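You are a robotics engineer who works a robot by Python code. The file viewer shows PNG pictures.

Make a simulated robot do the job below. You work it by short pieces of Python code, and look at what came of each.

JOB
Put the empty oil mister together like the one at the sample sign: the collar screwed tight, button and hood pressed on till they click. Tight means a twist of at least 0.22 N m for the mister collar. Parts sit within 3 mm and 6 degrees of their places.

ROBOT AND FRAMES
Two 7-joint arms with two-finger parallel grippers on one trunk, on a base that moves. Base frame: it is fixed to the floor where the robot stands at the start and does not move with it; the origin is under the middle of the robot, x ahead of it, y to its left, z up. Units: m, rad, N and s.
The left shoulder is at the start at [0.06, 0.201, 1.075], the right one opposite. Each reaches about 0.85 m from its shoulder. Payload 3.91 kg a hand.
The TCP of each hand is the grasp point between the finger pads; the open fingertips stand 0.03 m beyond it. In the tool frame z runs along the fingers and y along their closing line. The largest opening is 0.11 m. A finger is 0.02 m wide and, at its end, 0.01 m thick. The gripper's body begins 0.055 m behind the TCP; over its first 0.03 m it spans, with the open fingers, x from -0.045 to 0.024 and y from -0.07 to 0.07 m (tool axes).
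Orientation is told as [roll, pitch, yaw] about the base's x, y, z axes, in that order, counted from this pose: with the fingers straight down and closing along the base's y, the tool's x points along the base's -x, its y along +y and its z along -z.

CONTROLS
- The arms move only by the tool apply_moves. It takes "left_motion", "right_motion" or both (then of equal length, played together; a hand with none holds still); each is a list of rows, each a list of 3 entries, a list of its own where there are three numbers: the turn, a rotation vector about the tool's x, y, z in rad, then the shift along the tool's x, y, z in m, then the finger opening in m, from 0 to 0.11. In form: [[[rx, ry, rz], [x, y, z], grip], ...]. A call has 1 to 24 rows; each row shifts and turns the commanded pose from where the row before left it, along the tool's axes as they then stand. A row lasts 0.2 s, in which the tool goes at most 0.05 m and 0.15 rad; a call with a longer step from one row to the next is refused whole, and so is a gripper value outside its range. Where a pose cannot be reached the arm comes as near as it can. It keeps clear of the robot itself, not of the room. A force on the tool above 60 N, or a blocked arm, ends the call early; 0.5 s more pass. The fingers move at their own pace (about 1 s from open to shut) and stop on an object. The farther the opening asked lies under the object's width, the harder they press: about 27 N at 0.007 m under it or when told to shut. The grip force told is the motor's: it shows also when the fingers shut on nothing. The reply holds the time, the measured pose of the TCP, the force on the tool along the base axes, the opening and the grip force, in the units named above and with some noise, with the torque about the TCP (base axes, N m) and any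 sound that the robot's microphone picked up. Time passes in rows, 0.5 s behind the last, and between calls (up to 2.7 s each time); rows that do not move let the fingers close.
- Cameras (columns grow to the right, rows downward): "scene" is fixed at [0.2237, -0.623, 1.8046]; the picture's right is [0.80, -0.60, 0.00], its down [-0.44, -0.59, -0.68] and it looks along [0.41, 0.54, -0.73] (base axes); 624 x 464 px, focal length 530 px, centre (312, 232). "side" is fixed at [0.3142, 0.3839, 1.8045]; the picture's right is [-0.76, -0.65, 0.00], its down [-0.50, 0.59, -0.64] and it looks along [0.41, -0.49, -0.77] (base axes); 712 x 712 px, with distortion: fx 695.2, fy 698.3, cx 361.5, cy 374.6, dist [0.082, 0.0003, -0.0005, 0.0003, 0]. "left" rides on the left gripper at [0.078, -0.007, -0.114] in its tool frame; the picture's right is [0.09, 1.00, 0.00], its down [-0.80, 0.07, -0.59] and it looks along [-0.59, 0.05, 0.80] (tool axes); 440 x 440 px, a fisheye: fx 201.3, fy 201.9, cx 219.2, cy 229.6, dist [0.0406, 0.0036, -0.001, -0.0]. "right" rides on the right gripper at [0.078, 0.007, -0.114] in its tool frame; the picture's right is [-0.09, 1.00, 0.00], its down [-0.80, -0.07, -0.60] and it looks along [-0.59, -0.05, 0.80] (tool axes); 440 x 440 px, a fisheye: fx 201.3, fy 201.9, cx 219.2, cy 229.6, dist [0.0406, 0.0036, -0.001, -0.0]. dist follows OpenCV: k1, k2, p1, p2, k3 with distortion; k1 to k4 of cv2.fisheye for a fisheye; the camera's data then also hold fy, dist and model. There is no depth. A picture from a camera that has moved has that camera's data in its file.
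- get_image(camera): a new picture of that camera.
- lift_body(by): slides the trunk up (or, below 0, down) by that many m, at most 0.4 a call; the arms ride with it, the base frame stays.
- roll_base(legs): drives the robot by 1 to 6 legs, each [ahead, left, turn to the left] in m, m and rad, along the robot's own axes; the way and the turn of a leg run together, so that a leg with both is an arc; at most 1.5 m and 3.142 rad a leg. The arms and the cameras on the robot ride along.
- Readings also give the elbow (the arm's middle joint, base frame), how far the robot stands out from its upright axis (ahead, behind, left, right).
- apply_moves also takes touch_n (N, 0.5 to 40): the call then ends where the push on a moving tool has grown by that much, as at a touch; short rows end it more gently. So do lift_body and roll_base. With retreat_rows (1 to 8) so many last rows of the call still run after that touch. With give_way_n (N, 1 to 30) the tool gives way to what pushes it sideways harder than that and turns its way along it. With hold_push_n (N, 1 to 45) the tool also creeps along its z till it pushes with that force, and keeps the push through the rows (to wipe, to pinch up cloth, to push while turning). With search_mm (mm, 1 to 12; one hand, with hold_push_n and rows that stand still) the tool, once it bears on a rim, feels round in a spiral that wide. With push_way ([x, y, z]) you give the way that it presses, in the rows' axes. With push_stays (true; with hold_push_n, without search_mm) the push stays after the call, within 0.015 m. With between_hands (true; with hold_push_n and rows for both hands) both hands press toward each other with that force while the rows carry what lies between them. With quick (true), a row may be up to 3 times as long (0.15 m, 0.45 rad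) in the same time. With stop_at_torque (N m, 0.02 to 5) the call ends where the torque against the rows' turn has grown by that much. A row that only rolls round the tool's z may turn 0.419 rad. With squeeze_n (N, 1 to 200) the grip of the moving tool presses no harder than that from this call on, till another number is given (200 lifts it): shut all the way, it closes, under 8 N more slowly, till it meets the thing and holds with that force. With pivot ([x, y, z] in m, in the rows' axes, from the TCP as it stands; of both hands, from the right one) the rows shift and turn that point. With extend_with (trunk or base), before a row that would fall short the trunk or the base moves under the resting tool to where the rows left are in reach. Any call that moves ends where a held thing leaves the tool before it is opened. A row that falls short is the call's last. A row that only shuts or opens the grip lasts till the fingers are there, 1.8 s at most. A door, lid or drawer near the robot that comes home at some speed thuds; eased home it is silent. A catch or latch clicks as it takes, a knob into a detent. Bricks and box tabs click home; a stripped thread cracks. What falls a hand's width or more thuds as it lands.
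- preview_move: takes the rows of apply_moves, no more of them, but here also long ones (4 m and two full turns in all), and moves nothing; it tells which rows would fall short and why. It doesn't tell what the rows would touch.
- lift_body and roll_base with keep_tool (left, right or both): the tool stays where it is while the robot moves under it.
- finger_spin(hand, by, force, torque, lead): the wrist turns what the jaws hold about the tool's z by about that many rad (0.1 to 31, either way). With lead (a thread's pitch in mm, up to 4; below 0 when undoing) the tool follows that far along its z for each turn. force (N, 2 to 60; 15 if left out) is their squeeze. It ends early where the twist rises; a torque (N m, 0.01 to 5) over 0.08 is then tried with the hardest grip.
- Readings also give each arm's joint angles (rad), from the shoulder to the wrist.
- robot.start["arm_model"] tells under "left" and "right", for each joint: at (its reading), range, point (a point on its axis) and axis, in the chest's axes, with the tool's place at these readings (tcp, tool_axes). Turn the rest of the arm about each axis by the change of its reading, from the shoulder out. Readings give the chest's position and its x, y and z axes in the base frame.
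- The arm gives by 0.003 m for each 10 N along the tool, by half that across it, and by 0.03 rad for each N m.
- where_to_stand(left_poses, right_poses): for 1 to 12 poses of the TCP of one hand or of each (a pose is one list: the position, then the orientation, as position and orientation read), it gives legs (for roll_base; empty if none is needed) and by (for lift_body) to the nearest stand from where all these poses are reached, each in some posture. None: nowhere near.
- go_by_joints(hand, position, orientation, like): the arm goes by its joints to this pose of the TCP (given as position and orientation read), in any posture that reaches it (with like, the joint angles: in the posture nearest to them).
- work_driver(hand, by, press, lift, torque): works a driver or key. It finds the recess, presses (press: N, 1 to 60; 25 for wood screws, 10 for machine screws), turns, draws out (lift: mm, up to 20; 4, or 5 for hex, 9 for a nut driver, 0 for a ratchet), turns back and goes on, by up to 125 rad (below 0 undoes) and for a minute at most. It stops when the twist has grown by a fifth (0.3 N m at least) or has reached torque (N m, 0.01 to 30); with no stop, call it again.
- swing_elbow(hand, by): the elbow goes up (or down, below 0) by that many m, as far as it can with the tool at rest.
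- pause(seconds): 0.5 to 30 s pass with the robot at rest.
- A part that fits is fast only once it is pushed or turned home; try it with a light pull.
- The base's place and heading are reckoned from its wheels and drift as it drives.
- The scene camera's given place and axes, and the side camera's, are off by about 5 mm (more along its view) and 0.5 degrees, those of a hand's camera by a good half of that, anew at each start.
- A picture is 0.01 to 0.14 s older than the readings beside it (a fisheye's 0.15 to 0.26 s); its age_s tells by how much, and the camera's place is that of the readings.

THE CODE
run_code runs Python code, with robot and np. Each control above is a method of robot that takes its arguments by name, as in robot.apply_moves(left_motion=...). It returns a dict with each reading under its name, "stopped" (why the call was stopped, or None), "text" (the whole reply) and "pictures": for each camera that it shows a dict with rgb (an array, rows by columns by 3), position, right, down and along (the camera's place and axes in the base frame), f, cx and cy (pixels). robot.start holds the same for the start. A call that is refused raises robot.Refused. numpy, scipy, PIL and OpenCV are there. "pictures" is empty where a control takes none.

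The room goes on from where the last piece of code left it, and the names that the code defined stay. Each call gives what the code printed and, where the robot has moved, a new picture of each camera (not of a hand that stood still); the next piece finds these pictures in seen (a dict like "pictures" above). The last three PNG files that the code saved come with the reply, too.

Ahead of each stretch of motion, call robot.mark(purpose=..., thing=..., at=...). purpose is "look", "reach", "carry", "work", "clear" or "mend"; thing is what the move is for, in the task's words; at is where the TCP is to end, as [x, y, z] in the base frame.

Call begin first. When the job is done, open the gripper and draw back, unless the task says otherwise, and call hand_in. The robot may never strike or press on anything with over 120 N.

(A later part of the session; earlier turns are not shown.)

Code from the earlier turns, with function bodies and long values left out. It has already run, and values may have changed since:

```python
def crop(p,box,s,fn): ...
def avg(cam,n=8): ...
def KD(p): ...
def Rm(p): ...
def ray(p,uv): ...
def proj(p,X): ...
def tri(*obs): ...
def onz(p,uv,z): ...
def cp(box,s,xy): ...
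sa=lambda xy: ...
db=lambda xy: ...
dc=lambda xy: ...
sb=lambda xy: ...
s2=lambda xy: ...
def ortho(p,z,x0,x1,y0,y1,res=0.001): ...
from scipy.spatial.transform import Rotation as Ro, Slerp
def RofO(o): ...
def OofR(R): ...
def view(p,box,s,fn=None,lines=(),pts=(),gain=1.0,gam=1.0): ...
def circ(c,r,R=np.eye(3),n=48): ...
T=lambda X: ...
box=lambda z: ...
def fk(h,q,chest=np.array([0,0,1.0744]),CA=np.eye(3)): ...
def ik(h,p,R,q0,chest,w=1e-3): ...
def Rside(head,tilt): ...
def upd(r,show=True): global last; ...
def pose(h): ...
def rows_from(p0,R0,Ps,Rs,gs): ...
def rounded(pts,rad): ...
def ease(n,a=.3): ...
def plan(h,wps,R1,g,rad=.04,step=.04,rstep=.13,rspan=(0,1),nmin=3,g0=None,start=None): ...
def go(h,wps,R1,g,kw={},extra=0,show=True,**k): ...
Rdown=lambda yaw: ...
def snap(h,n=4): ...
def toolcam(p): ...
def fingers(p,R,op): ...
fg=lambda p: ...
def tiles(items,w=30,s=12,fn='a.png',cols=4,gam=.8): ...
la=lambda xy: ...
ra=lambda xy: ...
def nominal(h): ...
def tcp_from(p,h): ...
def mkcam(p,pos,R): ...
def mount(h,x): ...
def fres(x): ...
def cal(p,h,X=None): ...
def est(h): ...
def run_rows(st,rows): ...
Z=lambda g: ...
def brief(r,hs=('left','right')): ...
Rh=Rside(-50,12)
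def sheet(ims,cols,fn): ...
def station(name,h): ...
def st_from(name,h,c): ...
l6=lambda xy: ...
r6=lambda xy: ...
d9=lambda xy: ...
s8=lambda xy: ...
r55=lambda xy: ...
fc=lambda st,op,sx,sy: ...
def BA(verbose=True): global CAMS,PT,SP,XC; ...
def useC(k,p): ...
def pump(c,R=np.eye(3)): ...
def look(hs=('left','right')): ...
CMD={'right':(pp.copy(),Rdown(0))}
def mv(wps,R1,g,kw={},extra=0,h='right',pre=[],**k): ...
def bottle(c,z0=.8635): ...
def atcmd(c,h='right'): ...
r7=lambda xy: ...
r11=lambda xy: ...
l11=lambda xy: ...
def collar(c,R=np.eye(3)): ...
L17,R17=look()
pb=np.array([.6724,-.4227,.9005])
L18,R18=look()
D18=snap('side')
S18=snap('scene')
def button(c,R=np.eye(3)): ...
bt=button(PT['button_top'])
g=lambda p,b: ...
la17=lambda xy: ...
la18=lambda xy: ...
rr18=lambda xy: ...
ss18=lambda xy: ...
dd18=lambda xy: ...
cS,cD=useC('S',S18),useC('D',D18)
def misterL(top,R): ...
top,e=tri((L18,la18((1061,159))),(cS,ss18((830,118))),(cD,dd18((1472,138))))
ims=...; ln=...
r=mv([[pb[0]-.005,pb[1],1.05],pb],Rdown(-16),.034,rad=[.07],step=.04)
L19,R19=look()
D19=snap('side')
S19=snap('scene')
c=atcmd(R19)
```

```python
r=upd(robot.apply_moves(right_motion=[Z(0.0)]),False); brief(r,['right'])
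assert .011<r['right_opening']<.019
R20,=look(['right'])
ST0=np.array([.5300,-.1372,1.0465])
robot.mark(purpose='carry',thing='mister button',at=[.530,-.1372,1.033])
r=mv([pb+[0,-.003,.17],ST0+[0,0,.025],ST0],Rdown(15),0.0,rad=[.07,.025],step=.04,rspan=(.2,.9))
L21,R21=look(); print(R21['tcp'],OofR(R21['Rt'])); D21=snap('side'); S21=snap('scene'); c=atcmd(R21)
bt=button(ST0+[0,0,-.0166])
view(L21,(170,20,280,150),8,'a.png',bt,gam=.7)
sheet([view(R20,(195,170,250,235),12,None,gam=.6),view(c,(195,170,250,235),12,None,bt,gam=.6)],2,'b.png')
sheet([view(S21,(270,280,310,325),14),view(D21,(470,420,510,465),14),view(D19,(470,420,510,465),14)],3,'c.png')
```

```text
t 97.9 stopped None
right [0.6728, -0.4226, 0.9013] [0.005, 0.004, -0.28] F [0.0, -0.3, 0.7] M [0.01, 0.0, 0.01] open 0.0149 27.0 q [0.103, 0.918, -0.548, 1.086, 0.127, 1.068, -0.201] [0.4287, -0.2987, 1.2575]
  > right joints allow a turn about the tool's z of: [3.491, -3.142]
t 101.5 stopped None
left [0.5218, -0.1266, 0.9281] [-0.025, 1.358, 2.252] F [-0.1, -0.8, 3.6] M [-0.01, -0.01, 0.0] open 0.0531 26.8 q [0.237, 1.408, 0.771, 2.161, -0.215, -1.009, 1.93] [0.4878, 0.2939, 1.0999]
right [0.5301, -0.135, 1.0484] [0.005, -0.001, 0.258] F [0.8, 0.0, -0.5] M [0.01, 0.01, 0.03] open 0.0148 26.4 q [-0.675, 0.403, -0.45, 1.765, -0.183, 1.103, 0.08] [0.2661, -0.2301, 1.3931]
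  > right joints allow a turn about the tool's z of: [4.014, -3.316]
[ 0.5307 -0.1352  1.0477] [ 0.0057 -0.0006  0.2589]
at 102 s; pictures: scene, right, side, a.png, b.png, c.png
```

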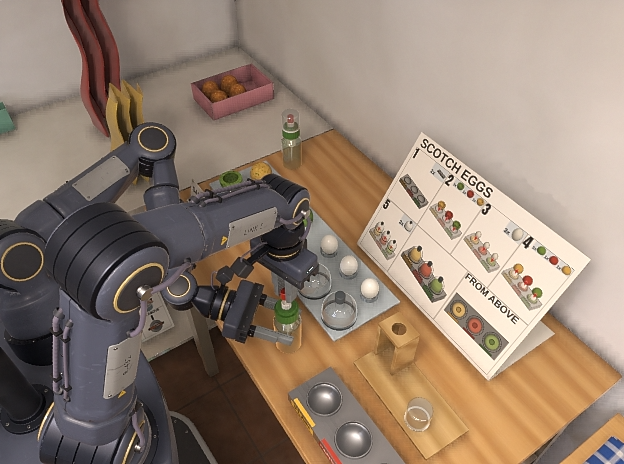

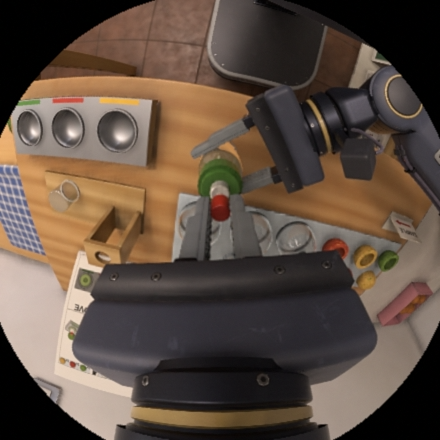

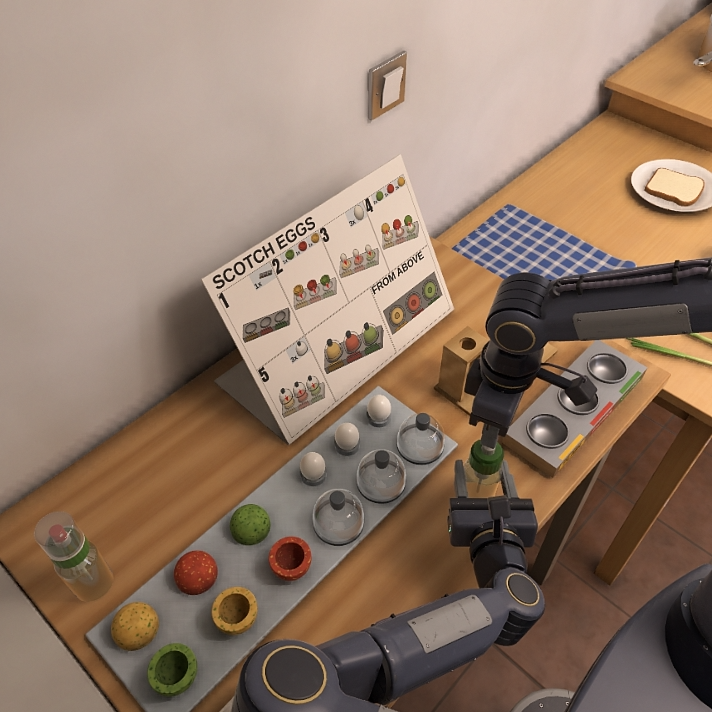

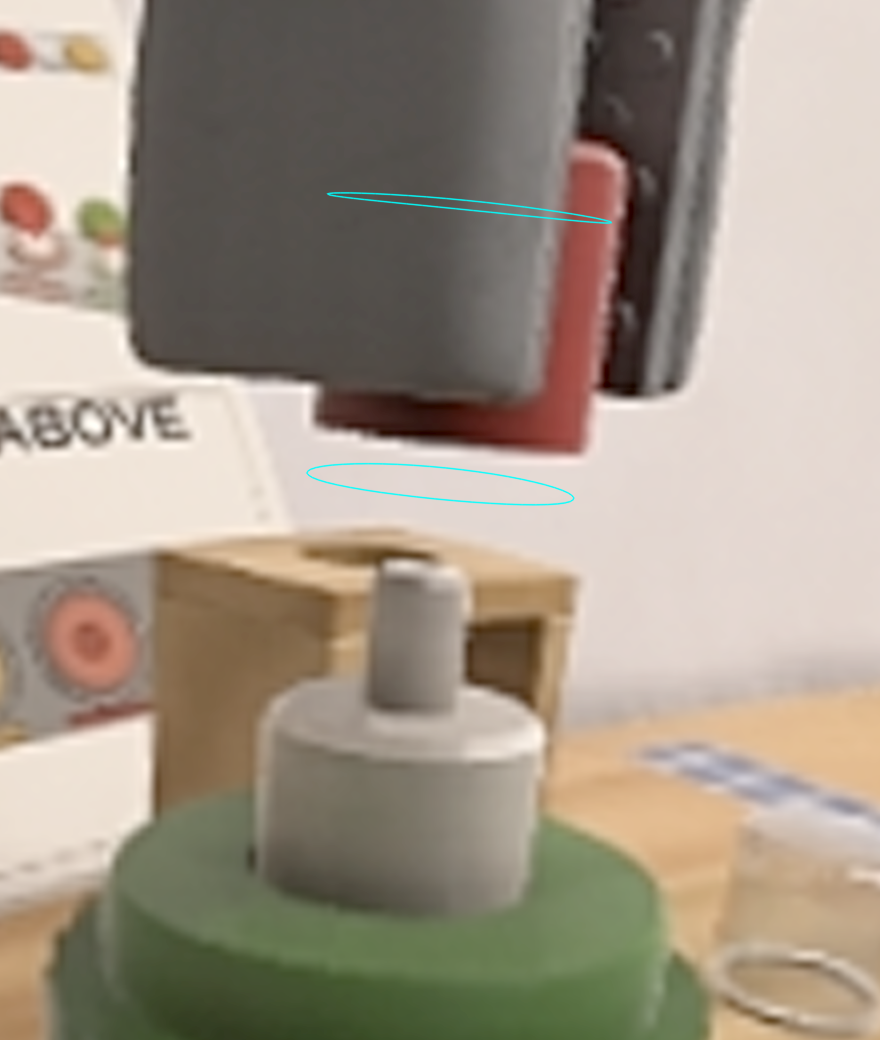

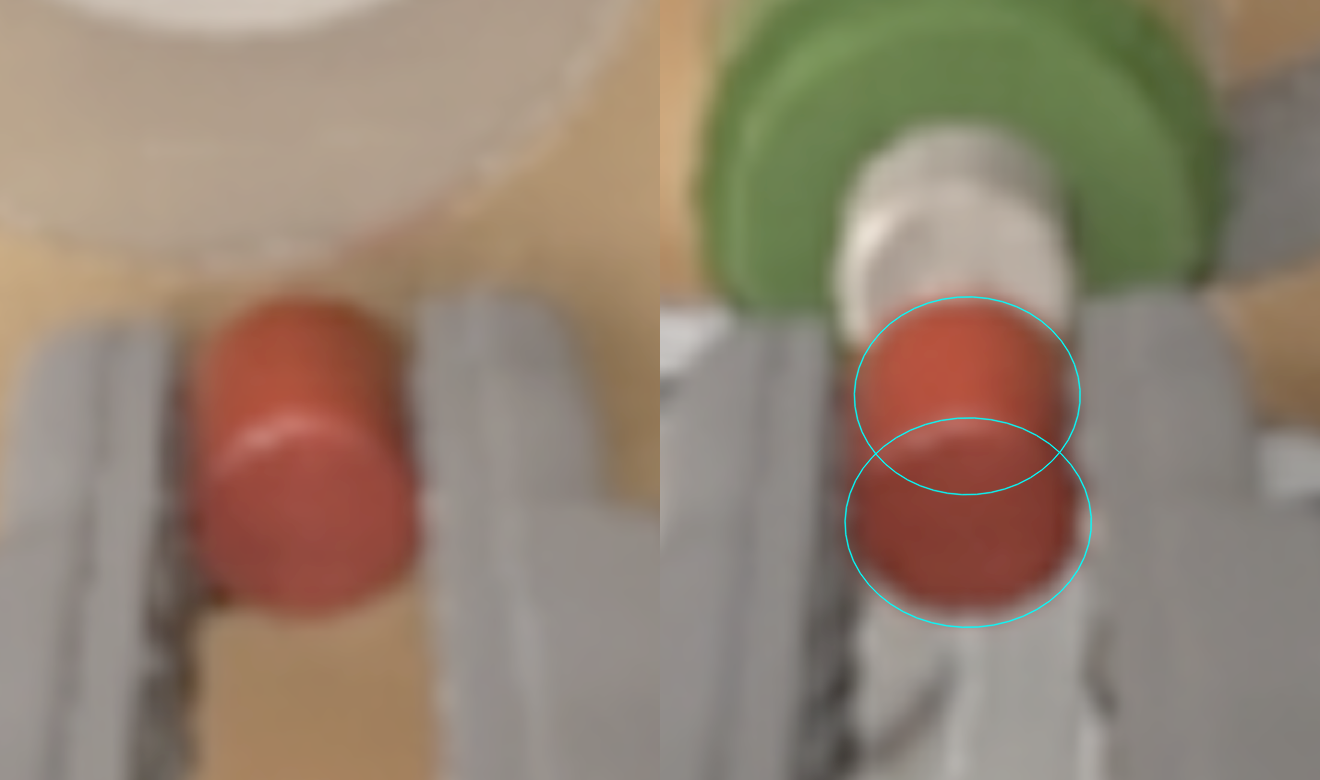

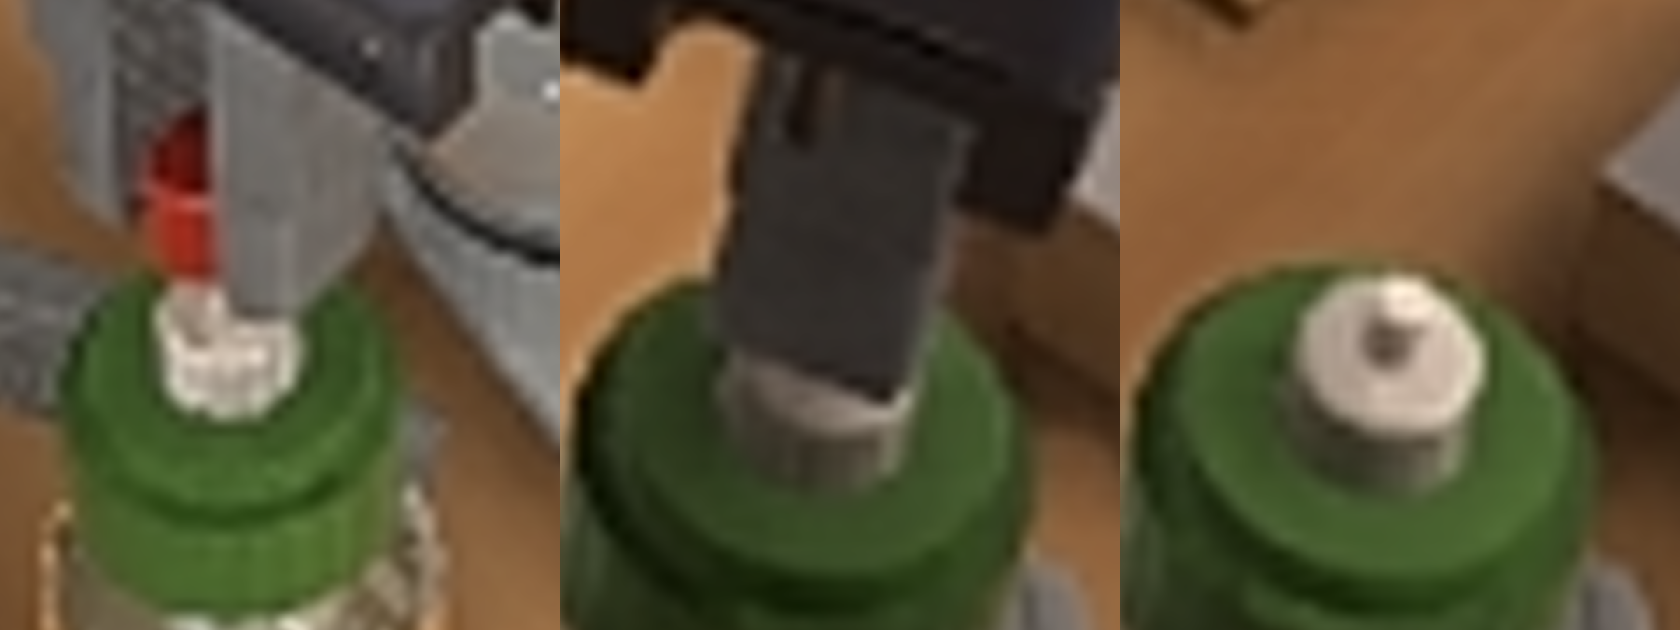

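```python
def axis_xy(*obs):
    A=[];b=[]
    for p,uv in obs:
        o,v=ray(p,uv); n=np.array([-v[1],v[0]]); n/=np.linalg.norm(n); A.append(n); b.append(n@o[:2])
    return np.linalg.lstsq(np.array(A),np.array(b),rcond=None)[0]
l21=lambda xy:cp((170,20),8,xy); r21=lambda xy:cp((195,170),12,(xy[0]-660,xy[1]))
bxy=axis_xy((L21,l21((450,432))),(R21,r21((965,400))))
for u in[(421,570),(405,722)]:
    sxy=axis_xy((L21,l21(u)),(R21,r21((956,275)))); print(bxy,sxy,sxy-bxy)
def zat(p,uv,xy):
    o,v=ray(p,uv); return o[2]+v[2]*np.linalg.norm(xy-o[:2])/np.linalg.norm(v[:2])
print(zat(L21,l21((450,432)),bxy),zat(L21,l21((421,568)),sxy),zat(L21,l21((413,708)),sxy))
print(axis_xy((L21,l21((385,880))),(R21,r21((966,200)))))
```

```text
[ 0.5284 -0.1356] [ 0.5297 -0.1359] [ 0.0014 -0.0003]
[ 0.5284 -0.1356] [ 0.5298 -0.1359] [ 0.0014 -0.0003]
1.0162645932355485 1.0075279125147405 0.9983902171957751
[ 0.5296 -0.135 ]
at 102 s; pictures: none, as the robot has not moved
```

```python
p1=ST0+[.0014,-.0003,0]
r=mv([p1+[0,0,-.004],p1+[0,0,-.019]],None,0.0,rad=.002,step=.0025,kw=dict(touch_n=4))
L22,R22=look(); print(R22['tcp'],R22['tcp']-R21['tcp'])
sheet([view(L22,(170,40,280,160),6.5,None,gam=.7),view(R22,(195,170,250,235),12,None,gam=.6)],2,'a.png')
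```

```text
t 104.0 stopped stopped in row 10 (right hand): the force on the tool changed by as much as was asked; the commanded pose now lies on the row's line, as far along as the tool got
left [0.5218, -0.1267, 0.9281] [-0.031, 1.359, 2.242] F [-0.6, -1.1, 3.6] M [-0.01, -0.08, -0.02] open 0.0531 27.2 q [0.236, 1.408, 0.771, 2.161, -0.215, -1.009, 1.929] [0.4878, 0.2939, 1.0999]
right [0.531, -0.1353, 1.0323] [0.005, -0.001, 0.258] F [0.9, 0.1, -1.0] M [0.03, -0.03, -0.03] open 0.0148 26.8 q [-0.656, 0.426, -0.447, 1.789, -0.178, 1.052, 0.073] [0.2732, -0.2242, 1.3934]
  > right joints allow a turn about the tool's z of: [4.014, -3.316]
  > heard: snap
  > stopped in row 10 (right hand): the force on the tool changed by as much as was asked; the commanded pose now lies on the row's line, as far along as the tool got
[ 0.5314 -0.136   1.0324] [ 0.0007 -0.0008 -0.0152]
at 104 s; pictures: scene, right, side, a.png
```

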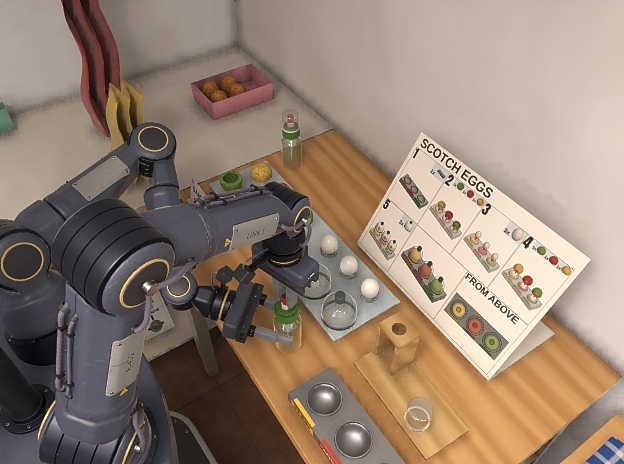

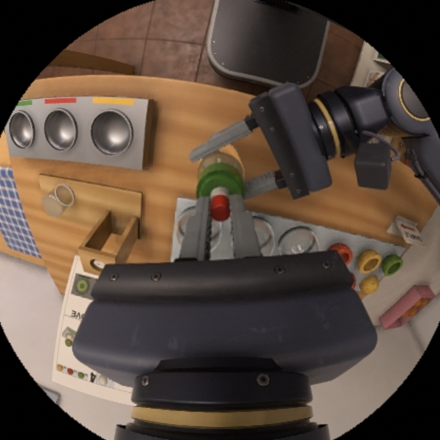

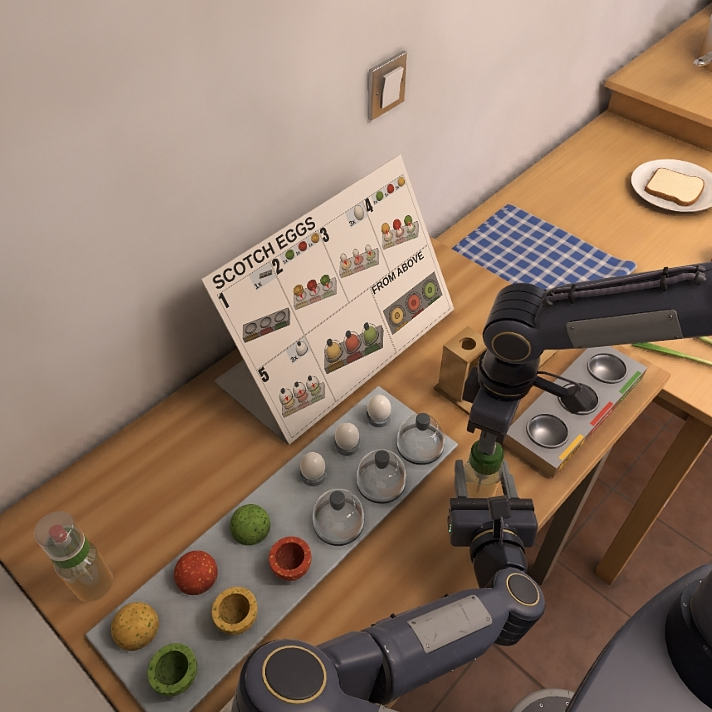

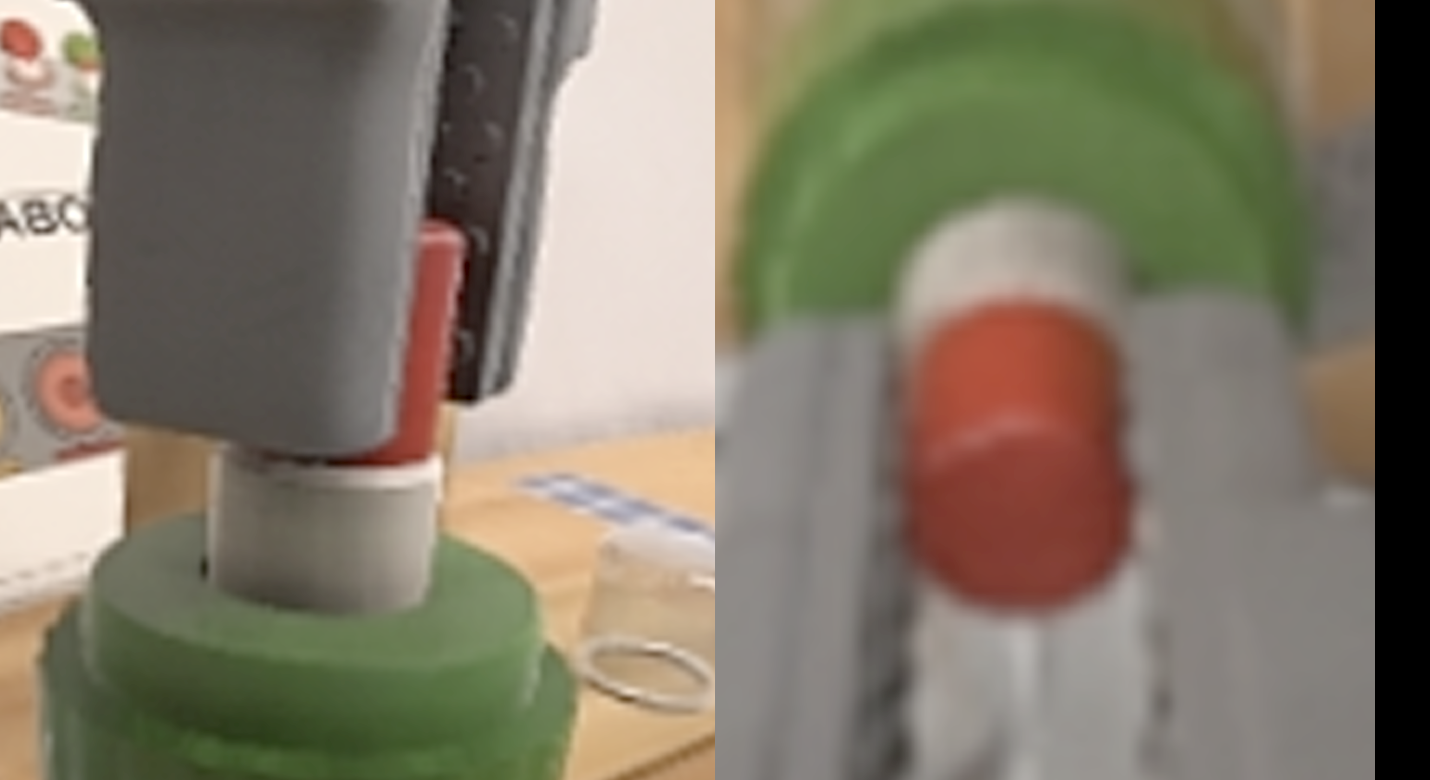

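```python
robot.mark(purpose='work',thing='mister button',at=[.531,-.136,1.032])
dz=lambda d,g:[[0,0,0],[0,0,d],g]
r=upd(robot.apply_moves(right_motion=[dz(.001,0.),dz(.001,0.),dz(.0005,0.),Z(0.),Z(0.)]),False); brief(r)
L23,R23=look()
r=upd(robot.apply_moves(right_motion=[dz(-.0015,0.),dz(-.001,0.),dz(-.0007,0.),Z(0.),Z(0.),Z(0.)]),False); brief(r)
L24,R24=look()
sheet([view(p,(180,60,260,150),6.5,None,gam=.7) for p in(L22,L23,L24)],3,'a.png')
```

```text
t 105.1 stopped None
left [0.5218, -0.1266, 0.928] [-0.029, 1.357, 2.247] F [0.5, -2.2, 2.9] M [-0.02, -0.02, 0.0] open 0.0531 27.4 q [0.237, 1.408, 0.771, 2.159, -0.215, -1.007, 1.93] [0.4878, 0.2939, 1.0999]
right [0.5311, -0.1353, 1.0323] [0.005, -0.003, 0.258] F [-0.2, 1.0, 6.6] M [-0.01, 0.02, -0.03] open 0.0148 26.3 q [-0.654, 0.428, -0.447, 1.787, -0.178, 1.052, 0.073] [0.2728, -0.2252, 1.3923]
  > right joints allow a turn about the tool's z of: [4.014, -3.316]
t 106.4 stopped None
left [0.5219, -0.1268, 0.9281] [-0.031, 1.355, 2.245] F [0.7, -2.7, 3.1] M [0.08, 0.03, -0.04] open 0.0531 27.2 q [0.236, 1.407, 0.771, 2.161, -0.209, -1.007, 1.929] [0.4864, 0.2939, 1.0994]
right [0.5313, -0.1357, 1.0323] [0.005, 0.0, 0.257] F [-1.1, 2.6, -0.2] M [0.06, 0.05, 0.01] open 0.0148 27.2 q [-0.653, 0.428, -0.447, 1.785, -0.176, 1.054, 0.07] [0.2728, -0.2252, 1.3923]
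  > right joints allow a turn about the tool's z of: [4.014, -3.316]
at 106 s; pictures: scene, side, a.png
```

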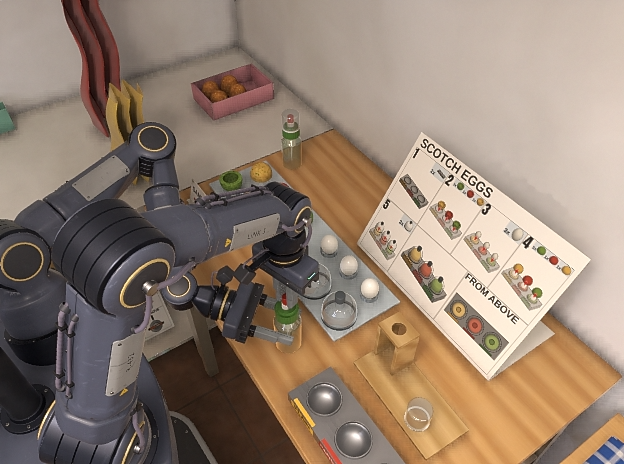

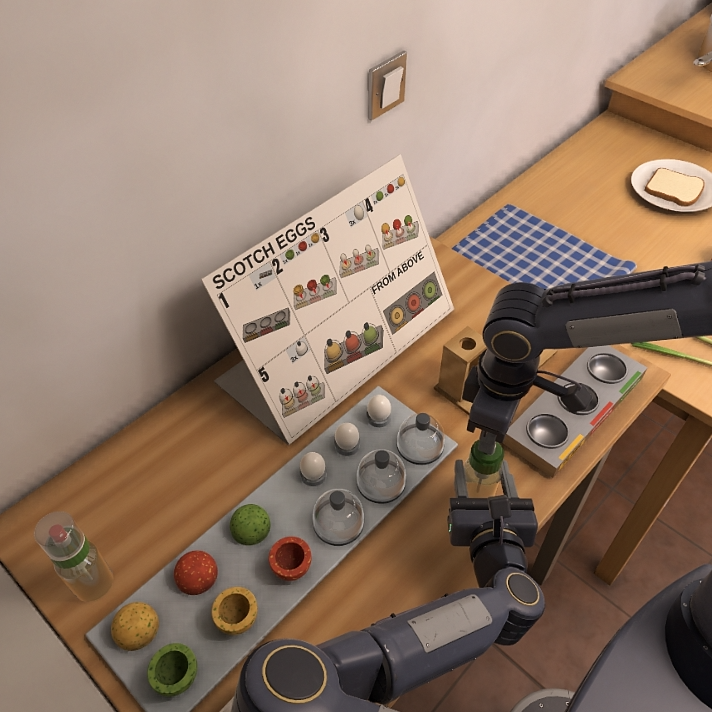

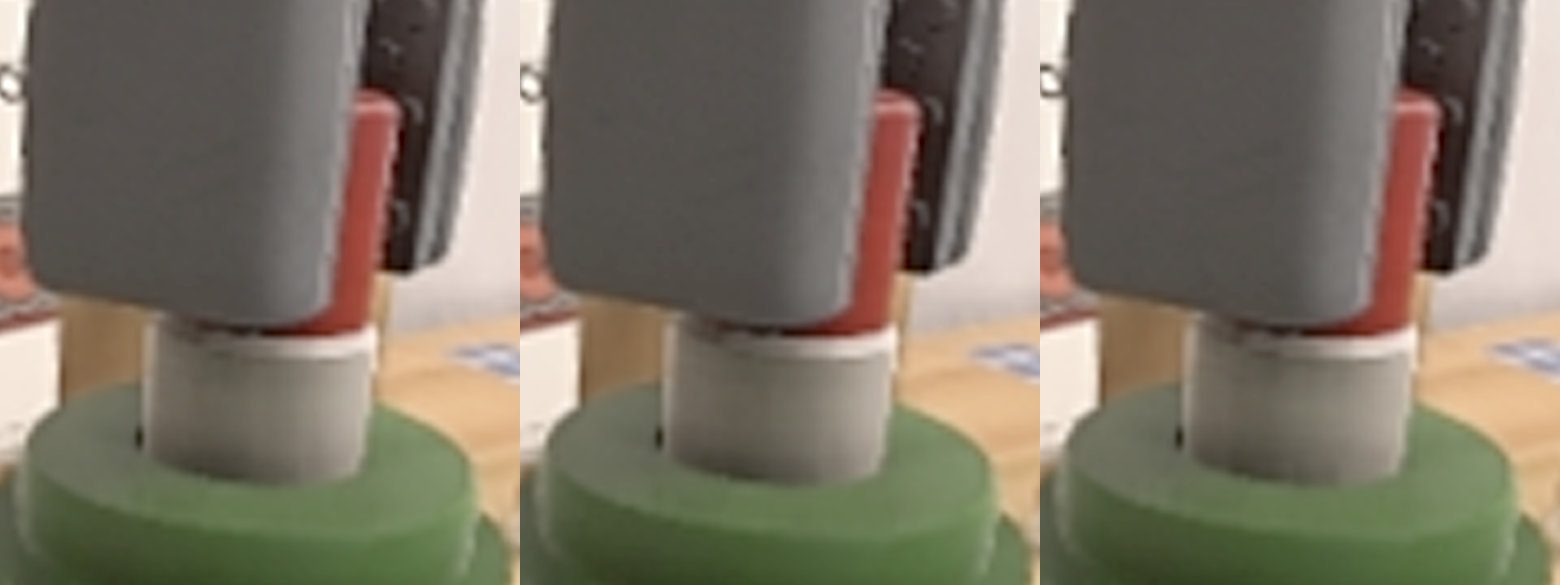

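```python
r=upd(robot.apply_moves(right_motion=[dz(-.0012,0.),Z(0.),Z(0.),Z(0.)]),False); brief(r)
L25,R25=look()
sheet([view(p,(180,60,260,150),6.5,None,gam=.7) for p in(L23,L25)],2,'a.png')
```

```text
t 107.3 stopped None
left [0.5219, -0.1269, 0.9282] [-0.035, 1.354, 2.238] F [0.3, -2.6, 3.6] M [0.12, 0.0, -0.02] open 0.0531 27.0 q [0.234, 1.405, 0.771, 2.161, -0.208, -1.007, 1.927] [0.4864, 0.2939, 1.0994]
right [0.5311, -0.1355, 1.032] [0.007, 0.0, 0.257] F [-0.8, 2.7, -4.3] M [0.11, 0.0, -0.02] open 0.0148 26.8 q [-0.653, 0.428, -0.447, 1.785, -0.176, 1.056, 0.07] [0.2728, -0.2252, 1.3923]
  > right joints allow a turn about the tool's z of: [4.014, -3.316]
at 107 s; pictures: scene, side, a.png
```

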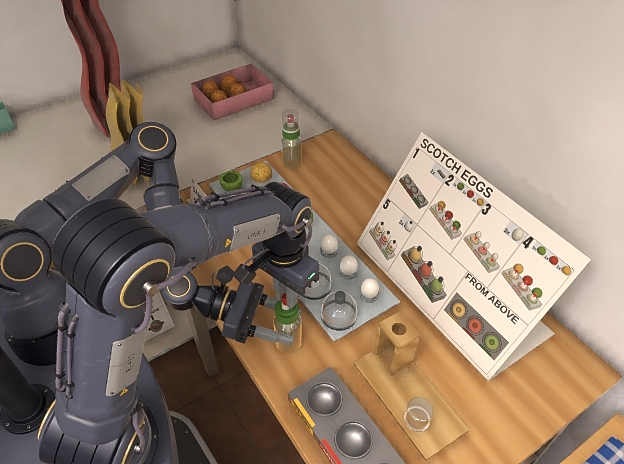

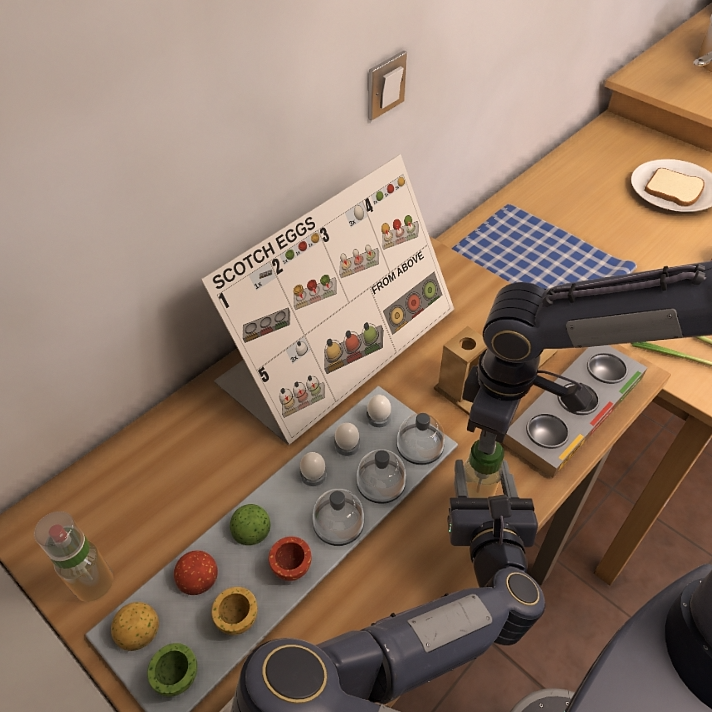

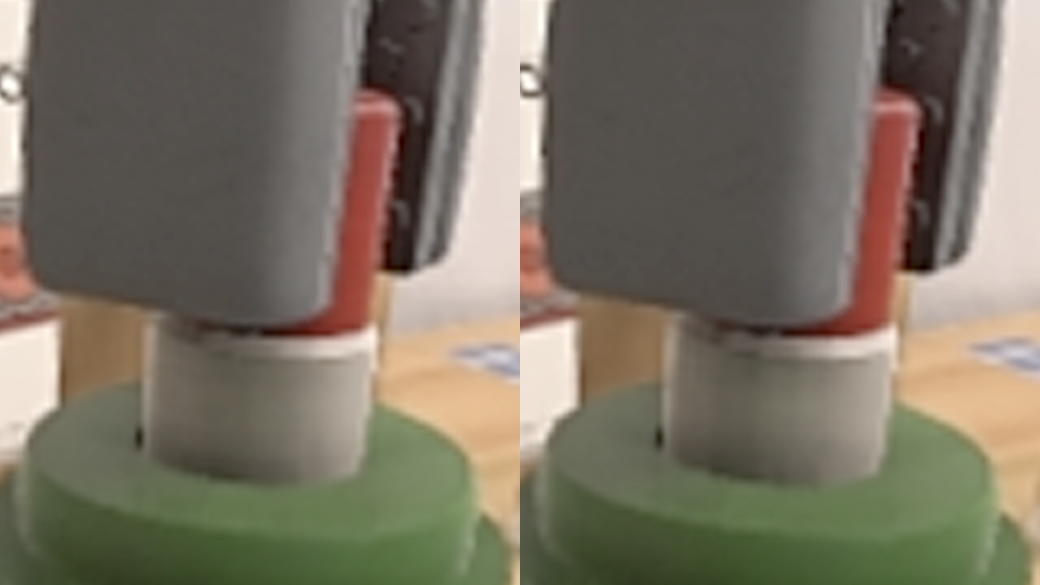

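```python
CMD['right']=(np.array([p1[0],p1[1],1.0326]),Rdown(15))
robot.mark(purpose='clear',thing='mister button',at=[p1[0],p1[1],1.08])
r=upd(robot.apply_moves(right_motion=[Z(.03)]),False); brief(r,['right'])
phd=np.array([.6232,-.4088,.908])
robot.mark(purpose='reach',thing='mister hood',at=phd.tolist())
r=mv([[p1[0],p1[1],1.085],[phd[0]-.004,phd[1]-.004,1.05],phd],None,.066,rad=[.025,.06],step=.04)
L26,R26=look(); print(R26['tcp'],OofR(R26['Rt'])); D26=snap('side'); S26=snap('scene'); c=atcmd(R26)
def hood(c,R=np.eye(3)): return [circ(np.array(c)+R@[0,0,z],r,R) for z,r in[(0,.0225),(-.041,.0225)]]
hd=hood(PT['hood_top'])
sheet([view(c,(175,150,270,265),6,None,hd+fg(c),gam=.7),view(useC('D',D26),(490,305,560,385),8.6,None,hd+fg(c)),view(L26,(160,55,280,193),5,None,gam=.7)],3,'a.png')
```

```text
t 108.5 stopped None
right [0.5309, -0.1358, 1.0336] [0.005, 0.0, 0.257] F [-0.4, -0.5, -0.7] M [-0.01, 0.01, 0.0] open 0.0299 0.0 q [-0.654, 0.424, -0.447, 1.789, -0.178, 1.054, 0.072] [0.272, -0.2287, 1.3941]
  > right joints allow a turn about the tool's z of: [4.014, -3.316]
t 111.9 stopped None
left [0.5217, -0.1264, 0.9281] [-0.024, 1.358, 2.252] F [-0.1, 0.7, 2.4] M [-0.03, 0.0, 0.05] open 0.0531 27.2 q [0.237, 1.407, 0.771, 2.164, -0.213, -1.011, 1.93] [0.4854, 0.2946, 1.1014]
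right [0.6239, -0.4083, 0.9071] [0.005, -0.001, 0.258] F [0.7, 0.5, -0.5] M [0.0, -0.03, 0.0] open 0.0659 0.2 q [0.086, 0.756, -0.482, 1.354, 0.014, 0.942, -0.693] [0.396, -0.3031, 1.2959]
  > right joints allow a turn about the tool's z of: [4.363, -2.793]
[ 0.624  -0.4092  0.9072] [ 0.0047 -0.0011  0.2578]
at 112 s; pictures: scene, right, side, a.png
```

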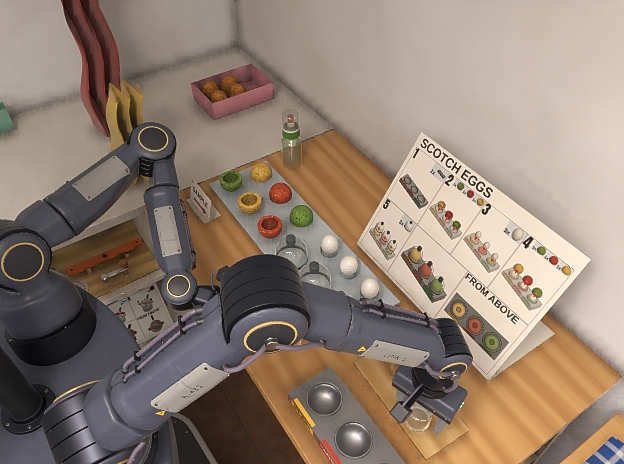

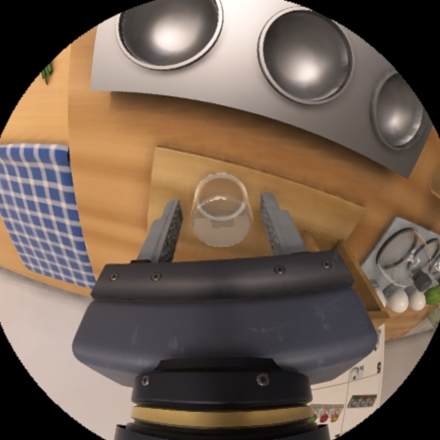

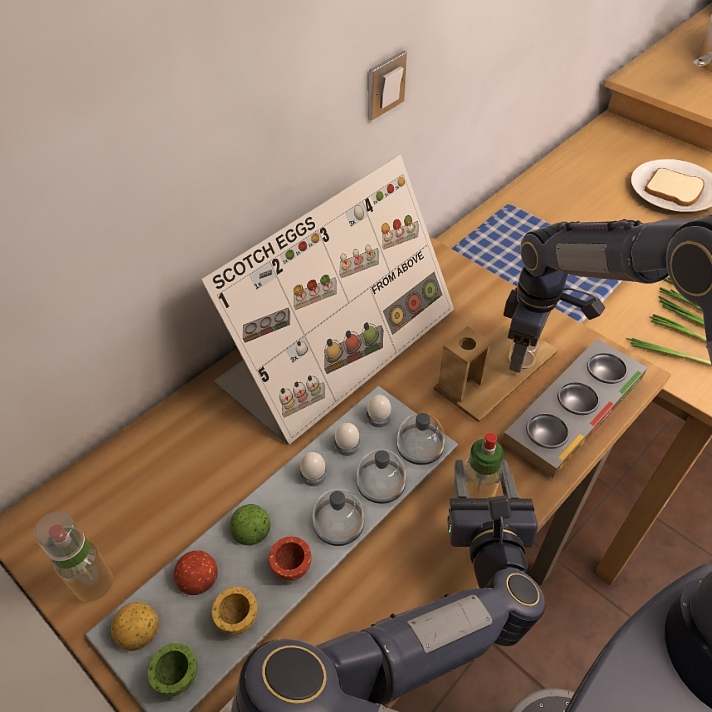

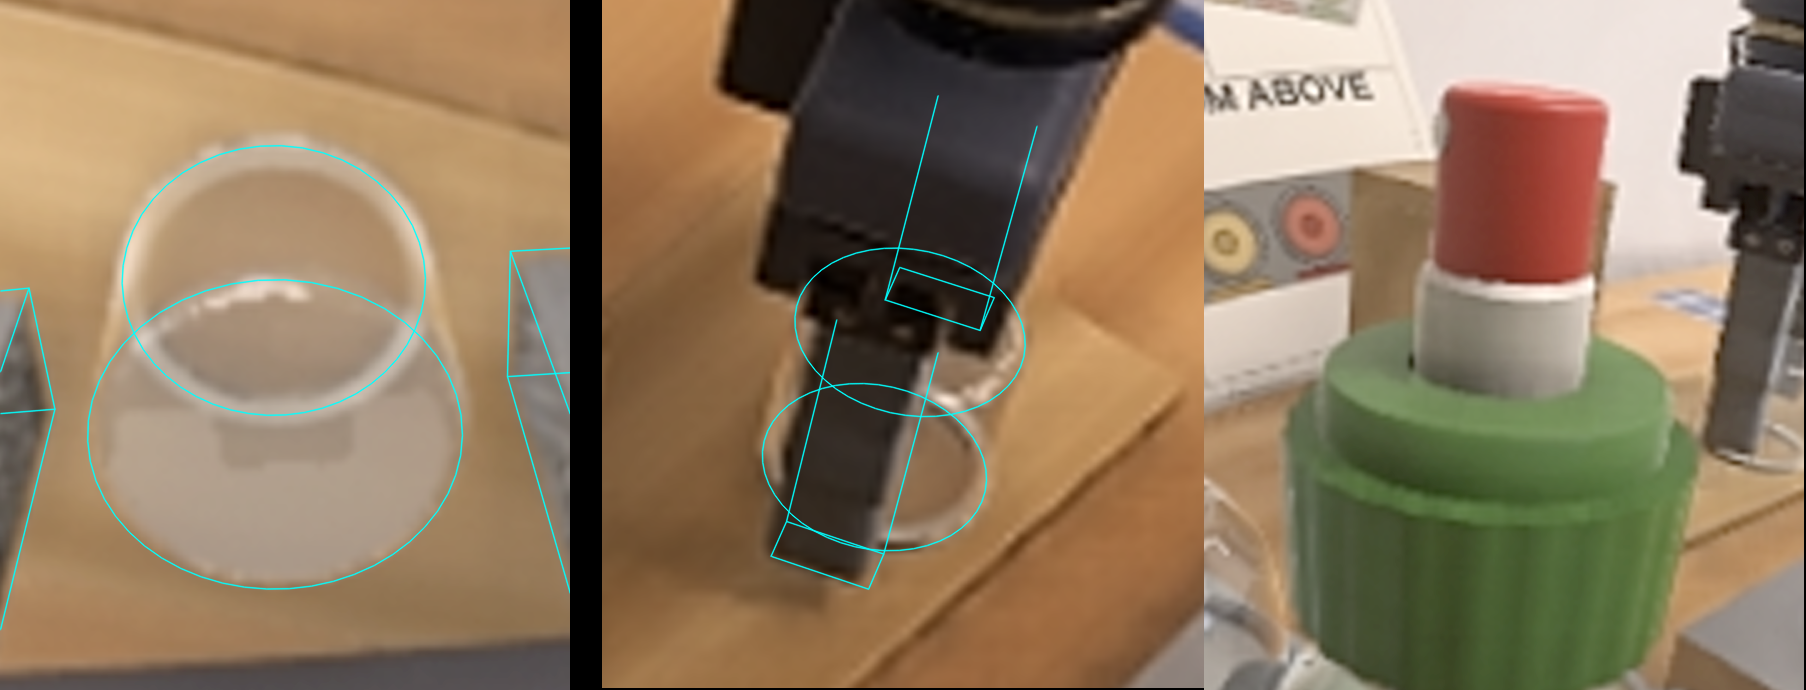

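```python
r=upd(robot.apply_moves(right_motion=[Z(.033)]),False); brief(r,['right'])
assert .04<r['right_opening']<.05
H0=np.array([.5306,-.1368,1.036])
robot.mark(purpose='carry',thing='mister hood',at=[H0[0],H0[1],1.021])
r=mv([phd+[0,-.003,.185],[H0[0],H0[1],1.095],H0],None,.033,rad=[.07,.028],step=.04)
L27,R27=look(); print(R27['tcp'],OofR(R27['Rt']))
view(L27,(160,30,280,160),8,'a.png',gam=.7)
view(R27,(180,160,265,255),10,'b.png',gam=.7)
```

```text
t 112.9 stopped None
right [0.624, -0.4082, 0.9072] [0.007, -0.002, 0.259] F [-0.3, 0.4, -0.9] M [-0.01, -0.01, -0.01] open 0.0449 26.7 q [0.087, 0.756, -0.482, 1.353, 0.014, 0.944, -0.693] [0.396, -0.3031, 1.2959]
  > right joints allow a turn about the tool's z of: [4.363, -2.793]
t 116.4 stopped None
left [0.5218, -0.1265, 0.928] [-0.024, 1.36, 2.252] F [0.3, -0.4, 2.0] M [-0.06, -0.04, -0.03] open 0.0531 26.9 q [0.237, 1.408, 0.771, 2.161, -0.215, -1.009, 1.93] [0.4879, 0.2936, 1.0998]
right [0.5301, -0.1356, 1.0359] [0.005, 0.001, 0.258] F [0.3, 0.8, 0.5] M [-0.02, -0.01, 0.01] open 0.0449 26.8 q [-0.634, 0.415, -0.412, 1.782, -0.195, 1.07, 0.089] [0.2714, -0.2311, 1.3928]
  > right joints allow a turn about the tool's z of: [4.014, -3.316]
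[ 0.5305 -0.1363  1.0358] [ 0.0069 -0.0001  0.2572]
at 116 s; pictures: scene, right, side, a.png, b.png
```

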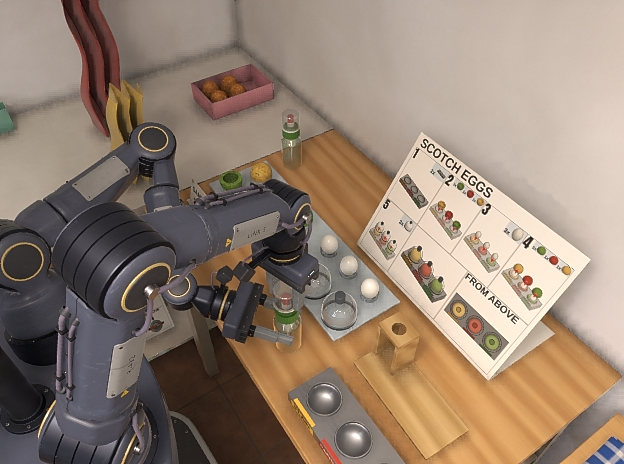

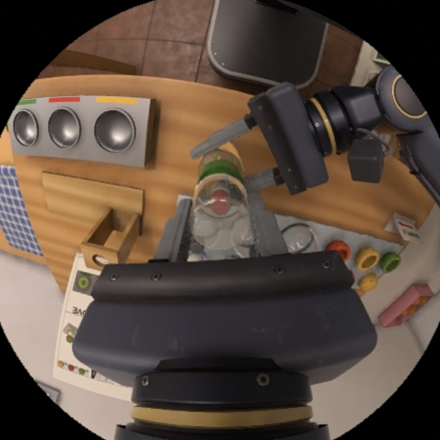

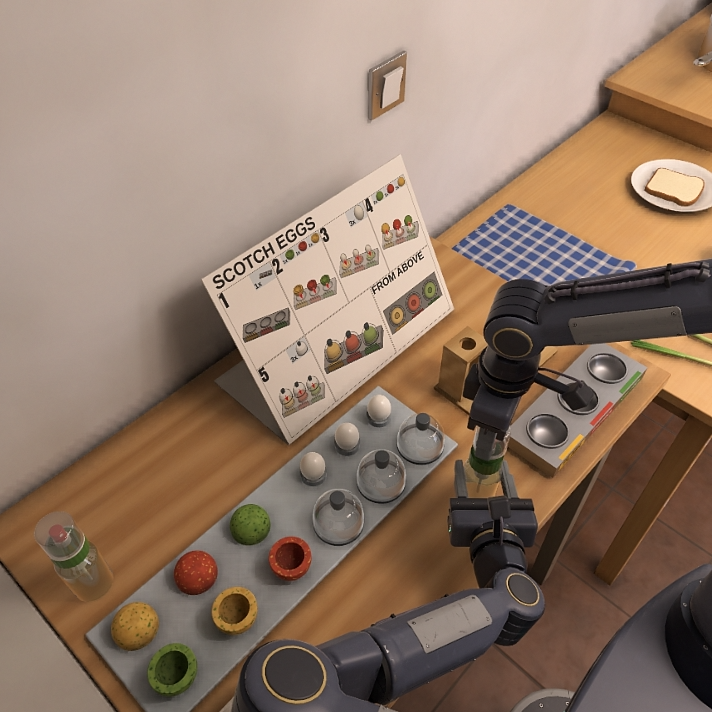

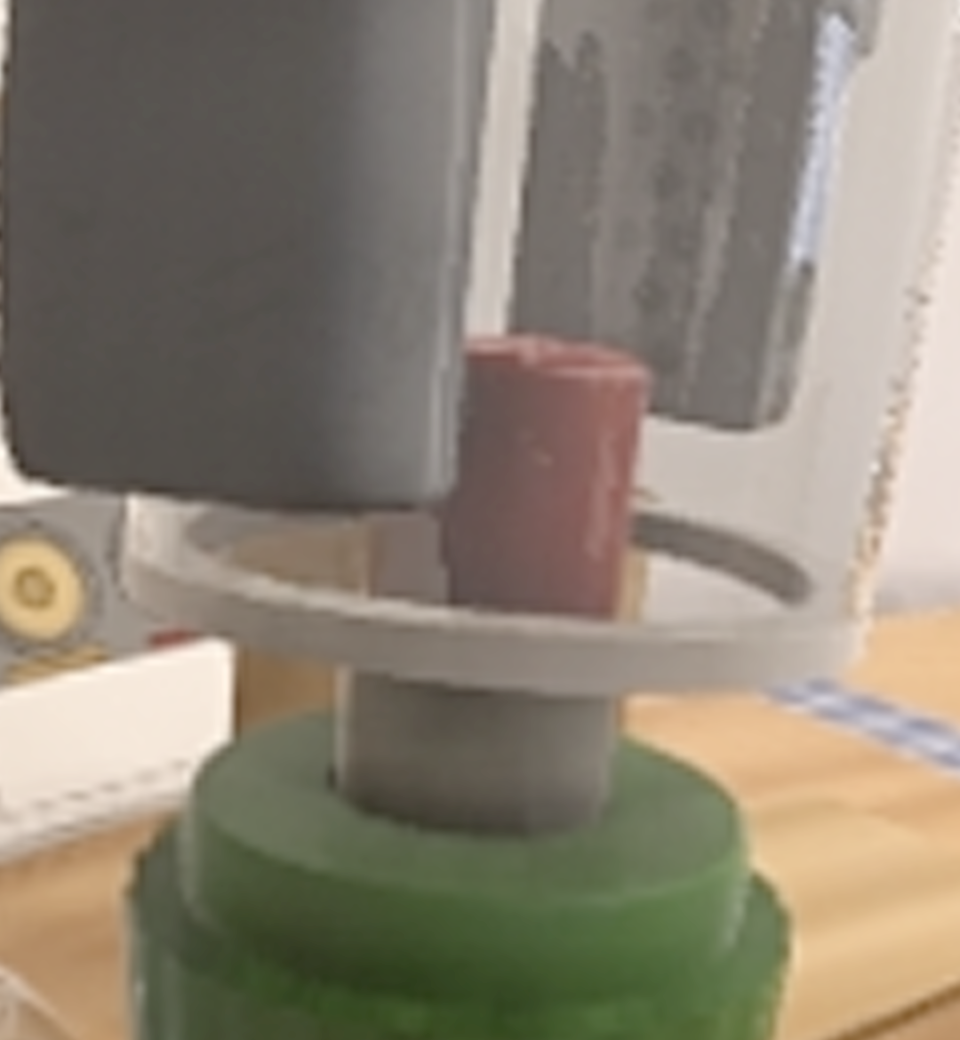

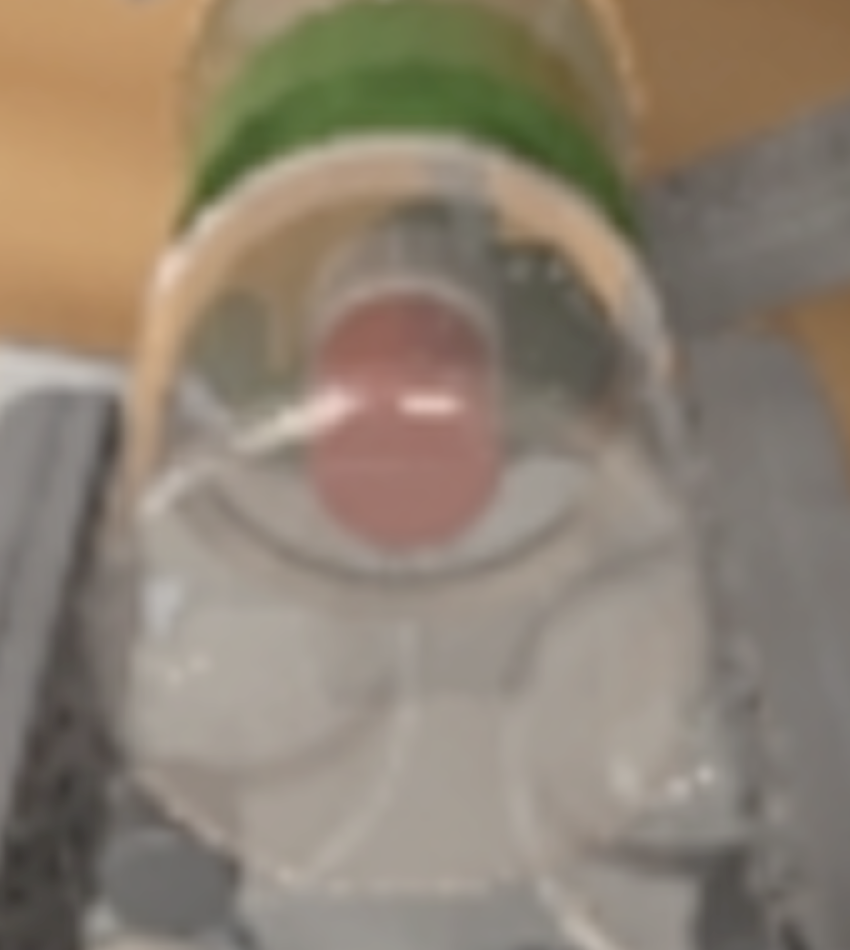

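```python
l27=lambda xy:cp((160,30),8,xy); r27=lambda xy:cp((180,160),10,xy)
def az(p,uv):
    o,v=ray(p,uv); return np.arctan2(v[1],v[0])
def cyl(p,a,b): 
    a1,a2=az(p,a),az(p,b); return (a1+a2)/2,abs(a1-a2)/2
ah,wh=cyl(L27,l27((123,575)),l27((862,640))); ac,wc=cyl(L27,l27((128,900)),l27((792,940))); an,wn=cyl(L27,l27((184,815)),l27((748,850)))
print(np.degrees([ah,ac,an]),np.sin([wh,wc,wn])*.1035)
def meet(a,uv):
    n1=np.array([-np.sin(a),np.cos(a)]); o,v=ray(R27,uv); n2=np.array([-v[1],v[0]])
    return np.linalg.solve([n1,n2],[n1@L27['position'][:2],n2@o[:2]])
hx=meet(ah,r27((408,360))); cx=meet((ac+an)/2,r27((407,240))); print(hx,cx,cx-hx, meet((ac+an)/2,r27((405+9,470)))-hx)
print(zat(L27,l27((492,628)),hx),zat(L27,l27((466,815)),cx),zat(L27,l27((460,925)),cx))
```

```text
[-50.5678 -50.3947 -50.3401] [0.0224 0.0224 0.0185]
[ 0.529 -0.136] [ 0.5292 -0.1357] [0.0003 0.0003] [0.0002 0.0003]
0.9985001815367918 0.9854333434979619 0.9771829250548636
at 116 s; pictures: none, as the robot has not moved
```

```python
H1=H0+[.0003,.0003,0]
r=mv([H1+[0,0,-.006],H1+[0,0,-.024]],None,.033,rad=.002,step=.003,kw=dict(touch_n=6))
L28,R28=look(); print(R28['tcp'],R28['tcp']-R27['tcp'])
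sheet([view(L28,(155,60,285,200),6,None,gam=.7),view(R28,(180,160,265,255),8.8,None,gam=.7)],2,'a.png')
```

```text
t 118.8 stopped stopped in row 10 (right hand): the force on the tool changed by as much as was asked; the commanded pose now lies on the row's line, as far along as the tool got
left [0.5216, -0.1267, 0.9282] [-0.042, 1.358, 2.234] F [-0.5, -1.2, 4.2] M [0.06, -0.06, 0.03] open 0.0531 27.1 q [0.236, 1.407, 0.771, 2.162, -0.213, -1.011, 1.927] [0.4879, 0.2936, 1.0998]
right [0.5313, -0.1353, 1.021] [0.005, -0.007, 0.258] F [2.1, 1.8, -1.4] M [-0.04, -0.18, -0.02] open 0.0449 26.9 q [-0.62, 0.438, -0.41, 1.808, -0.195, 1.016, 0.089] [0.2779, -0.2292, 1.391]
  > right joints allow a turn about the tool's z of: [4.014, -3.316]
  > heard: snap
  > stopped in row 10 (right hand): the force on the tool changed by as much as was asked; the commanded pose now lies on the row's line, as far along as the tool got
[ 0.5314 -0.1363  1.0202] [ 0.0008 -0.     -0.0156]
at 119 s; pictures: scene, right, side, a.png
```

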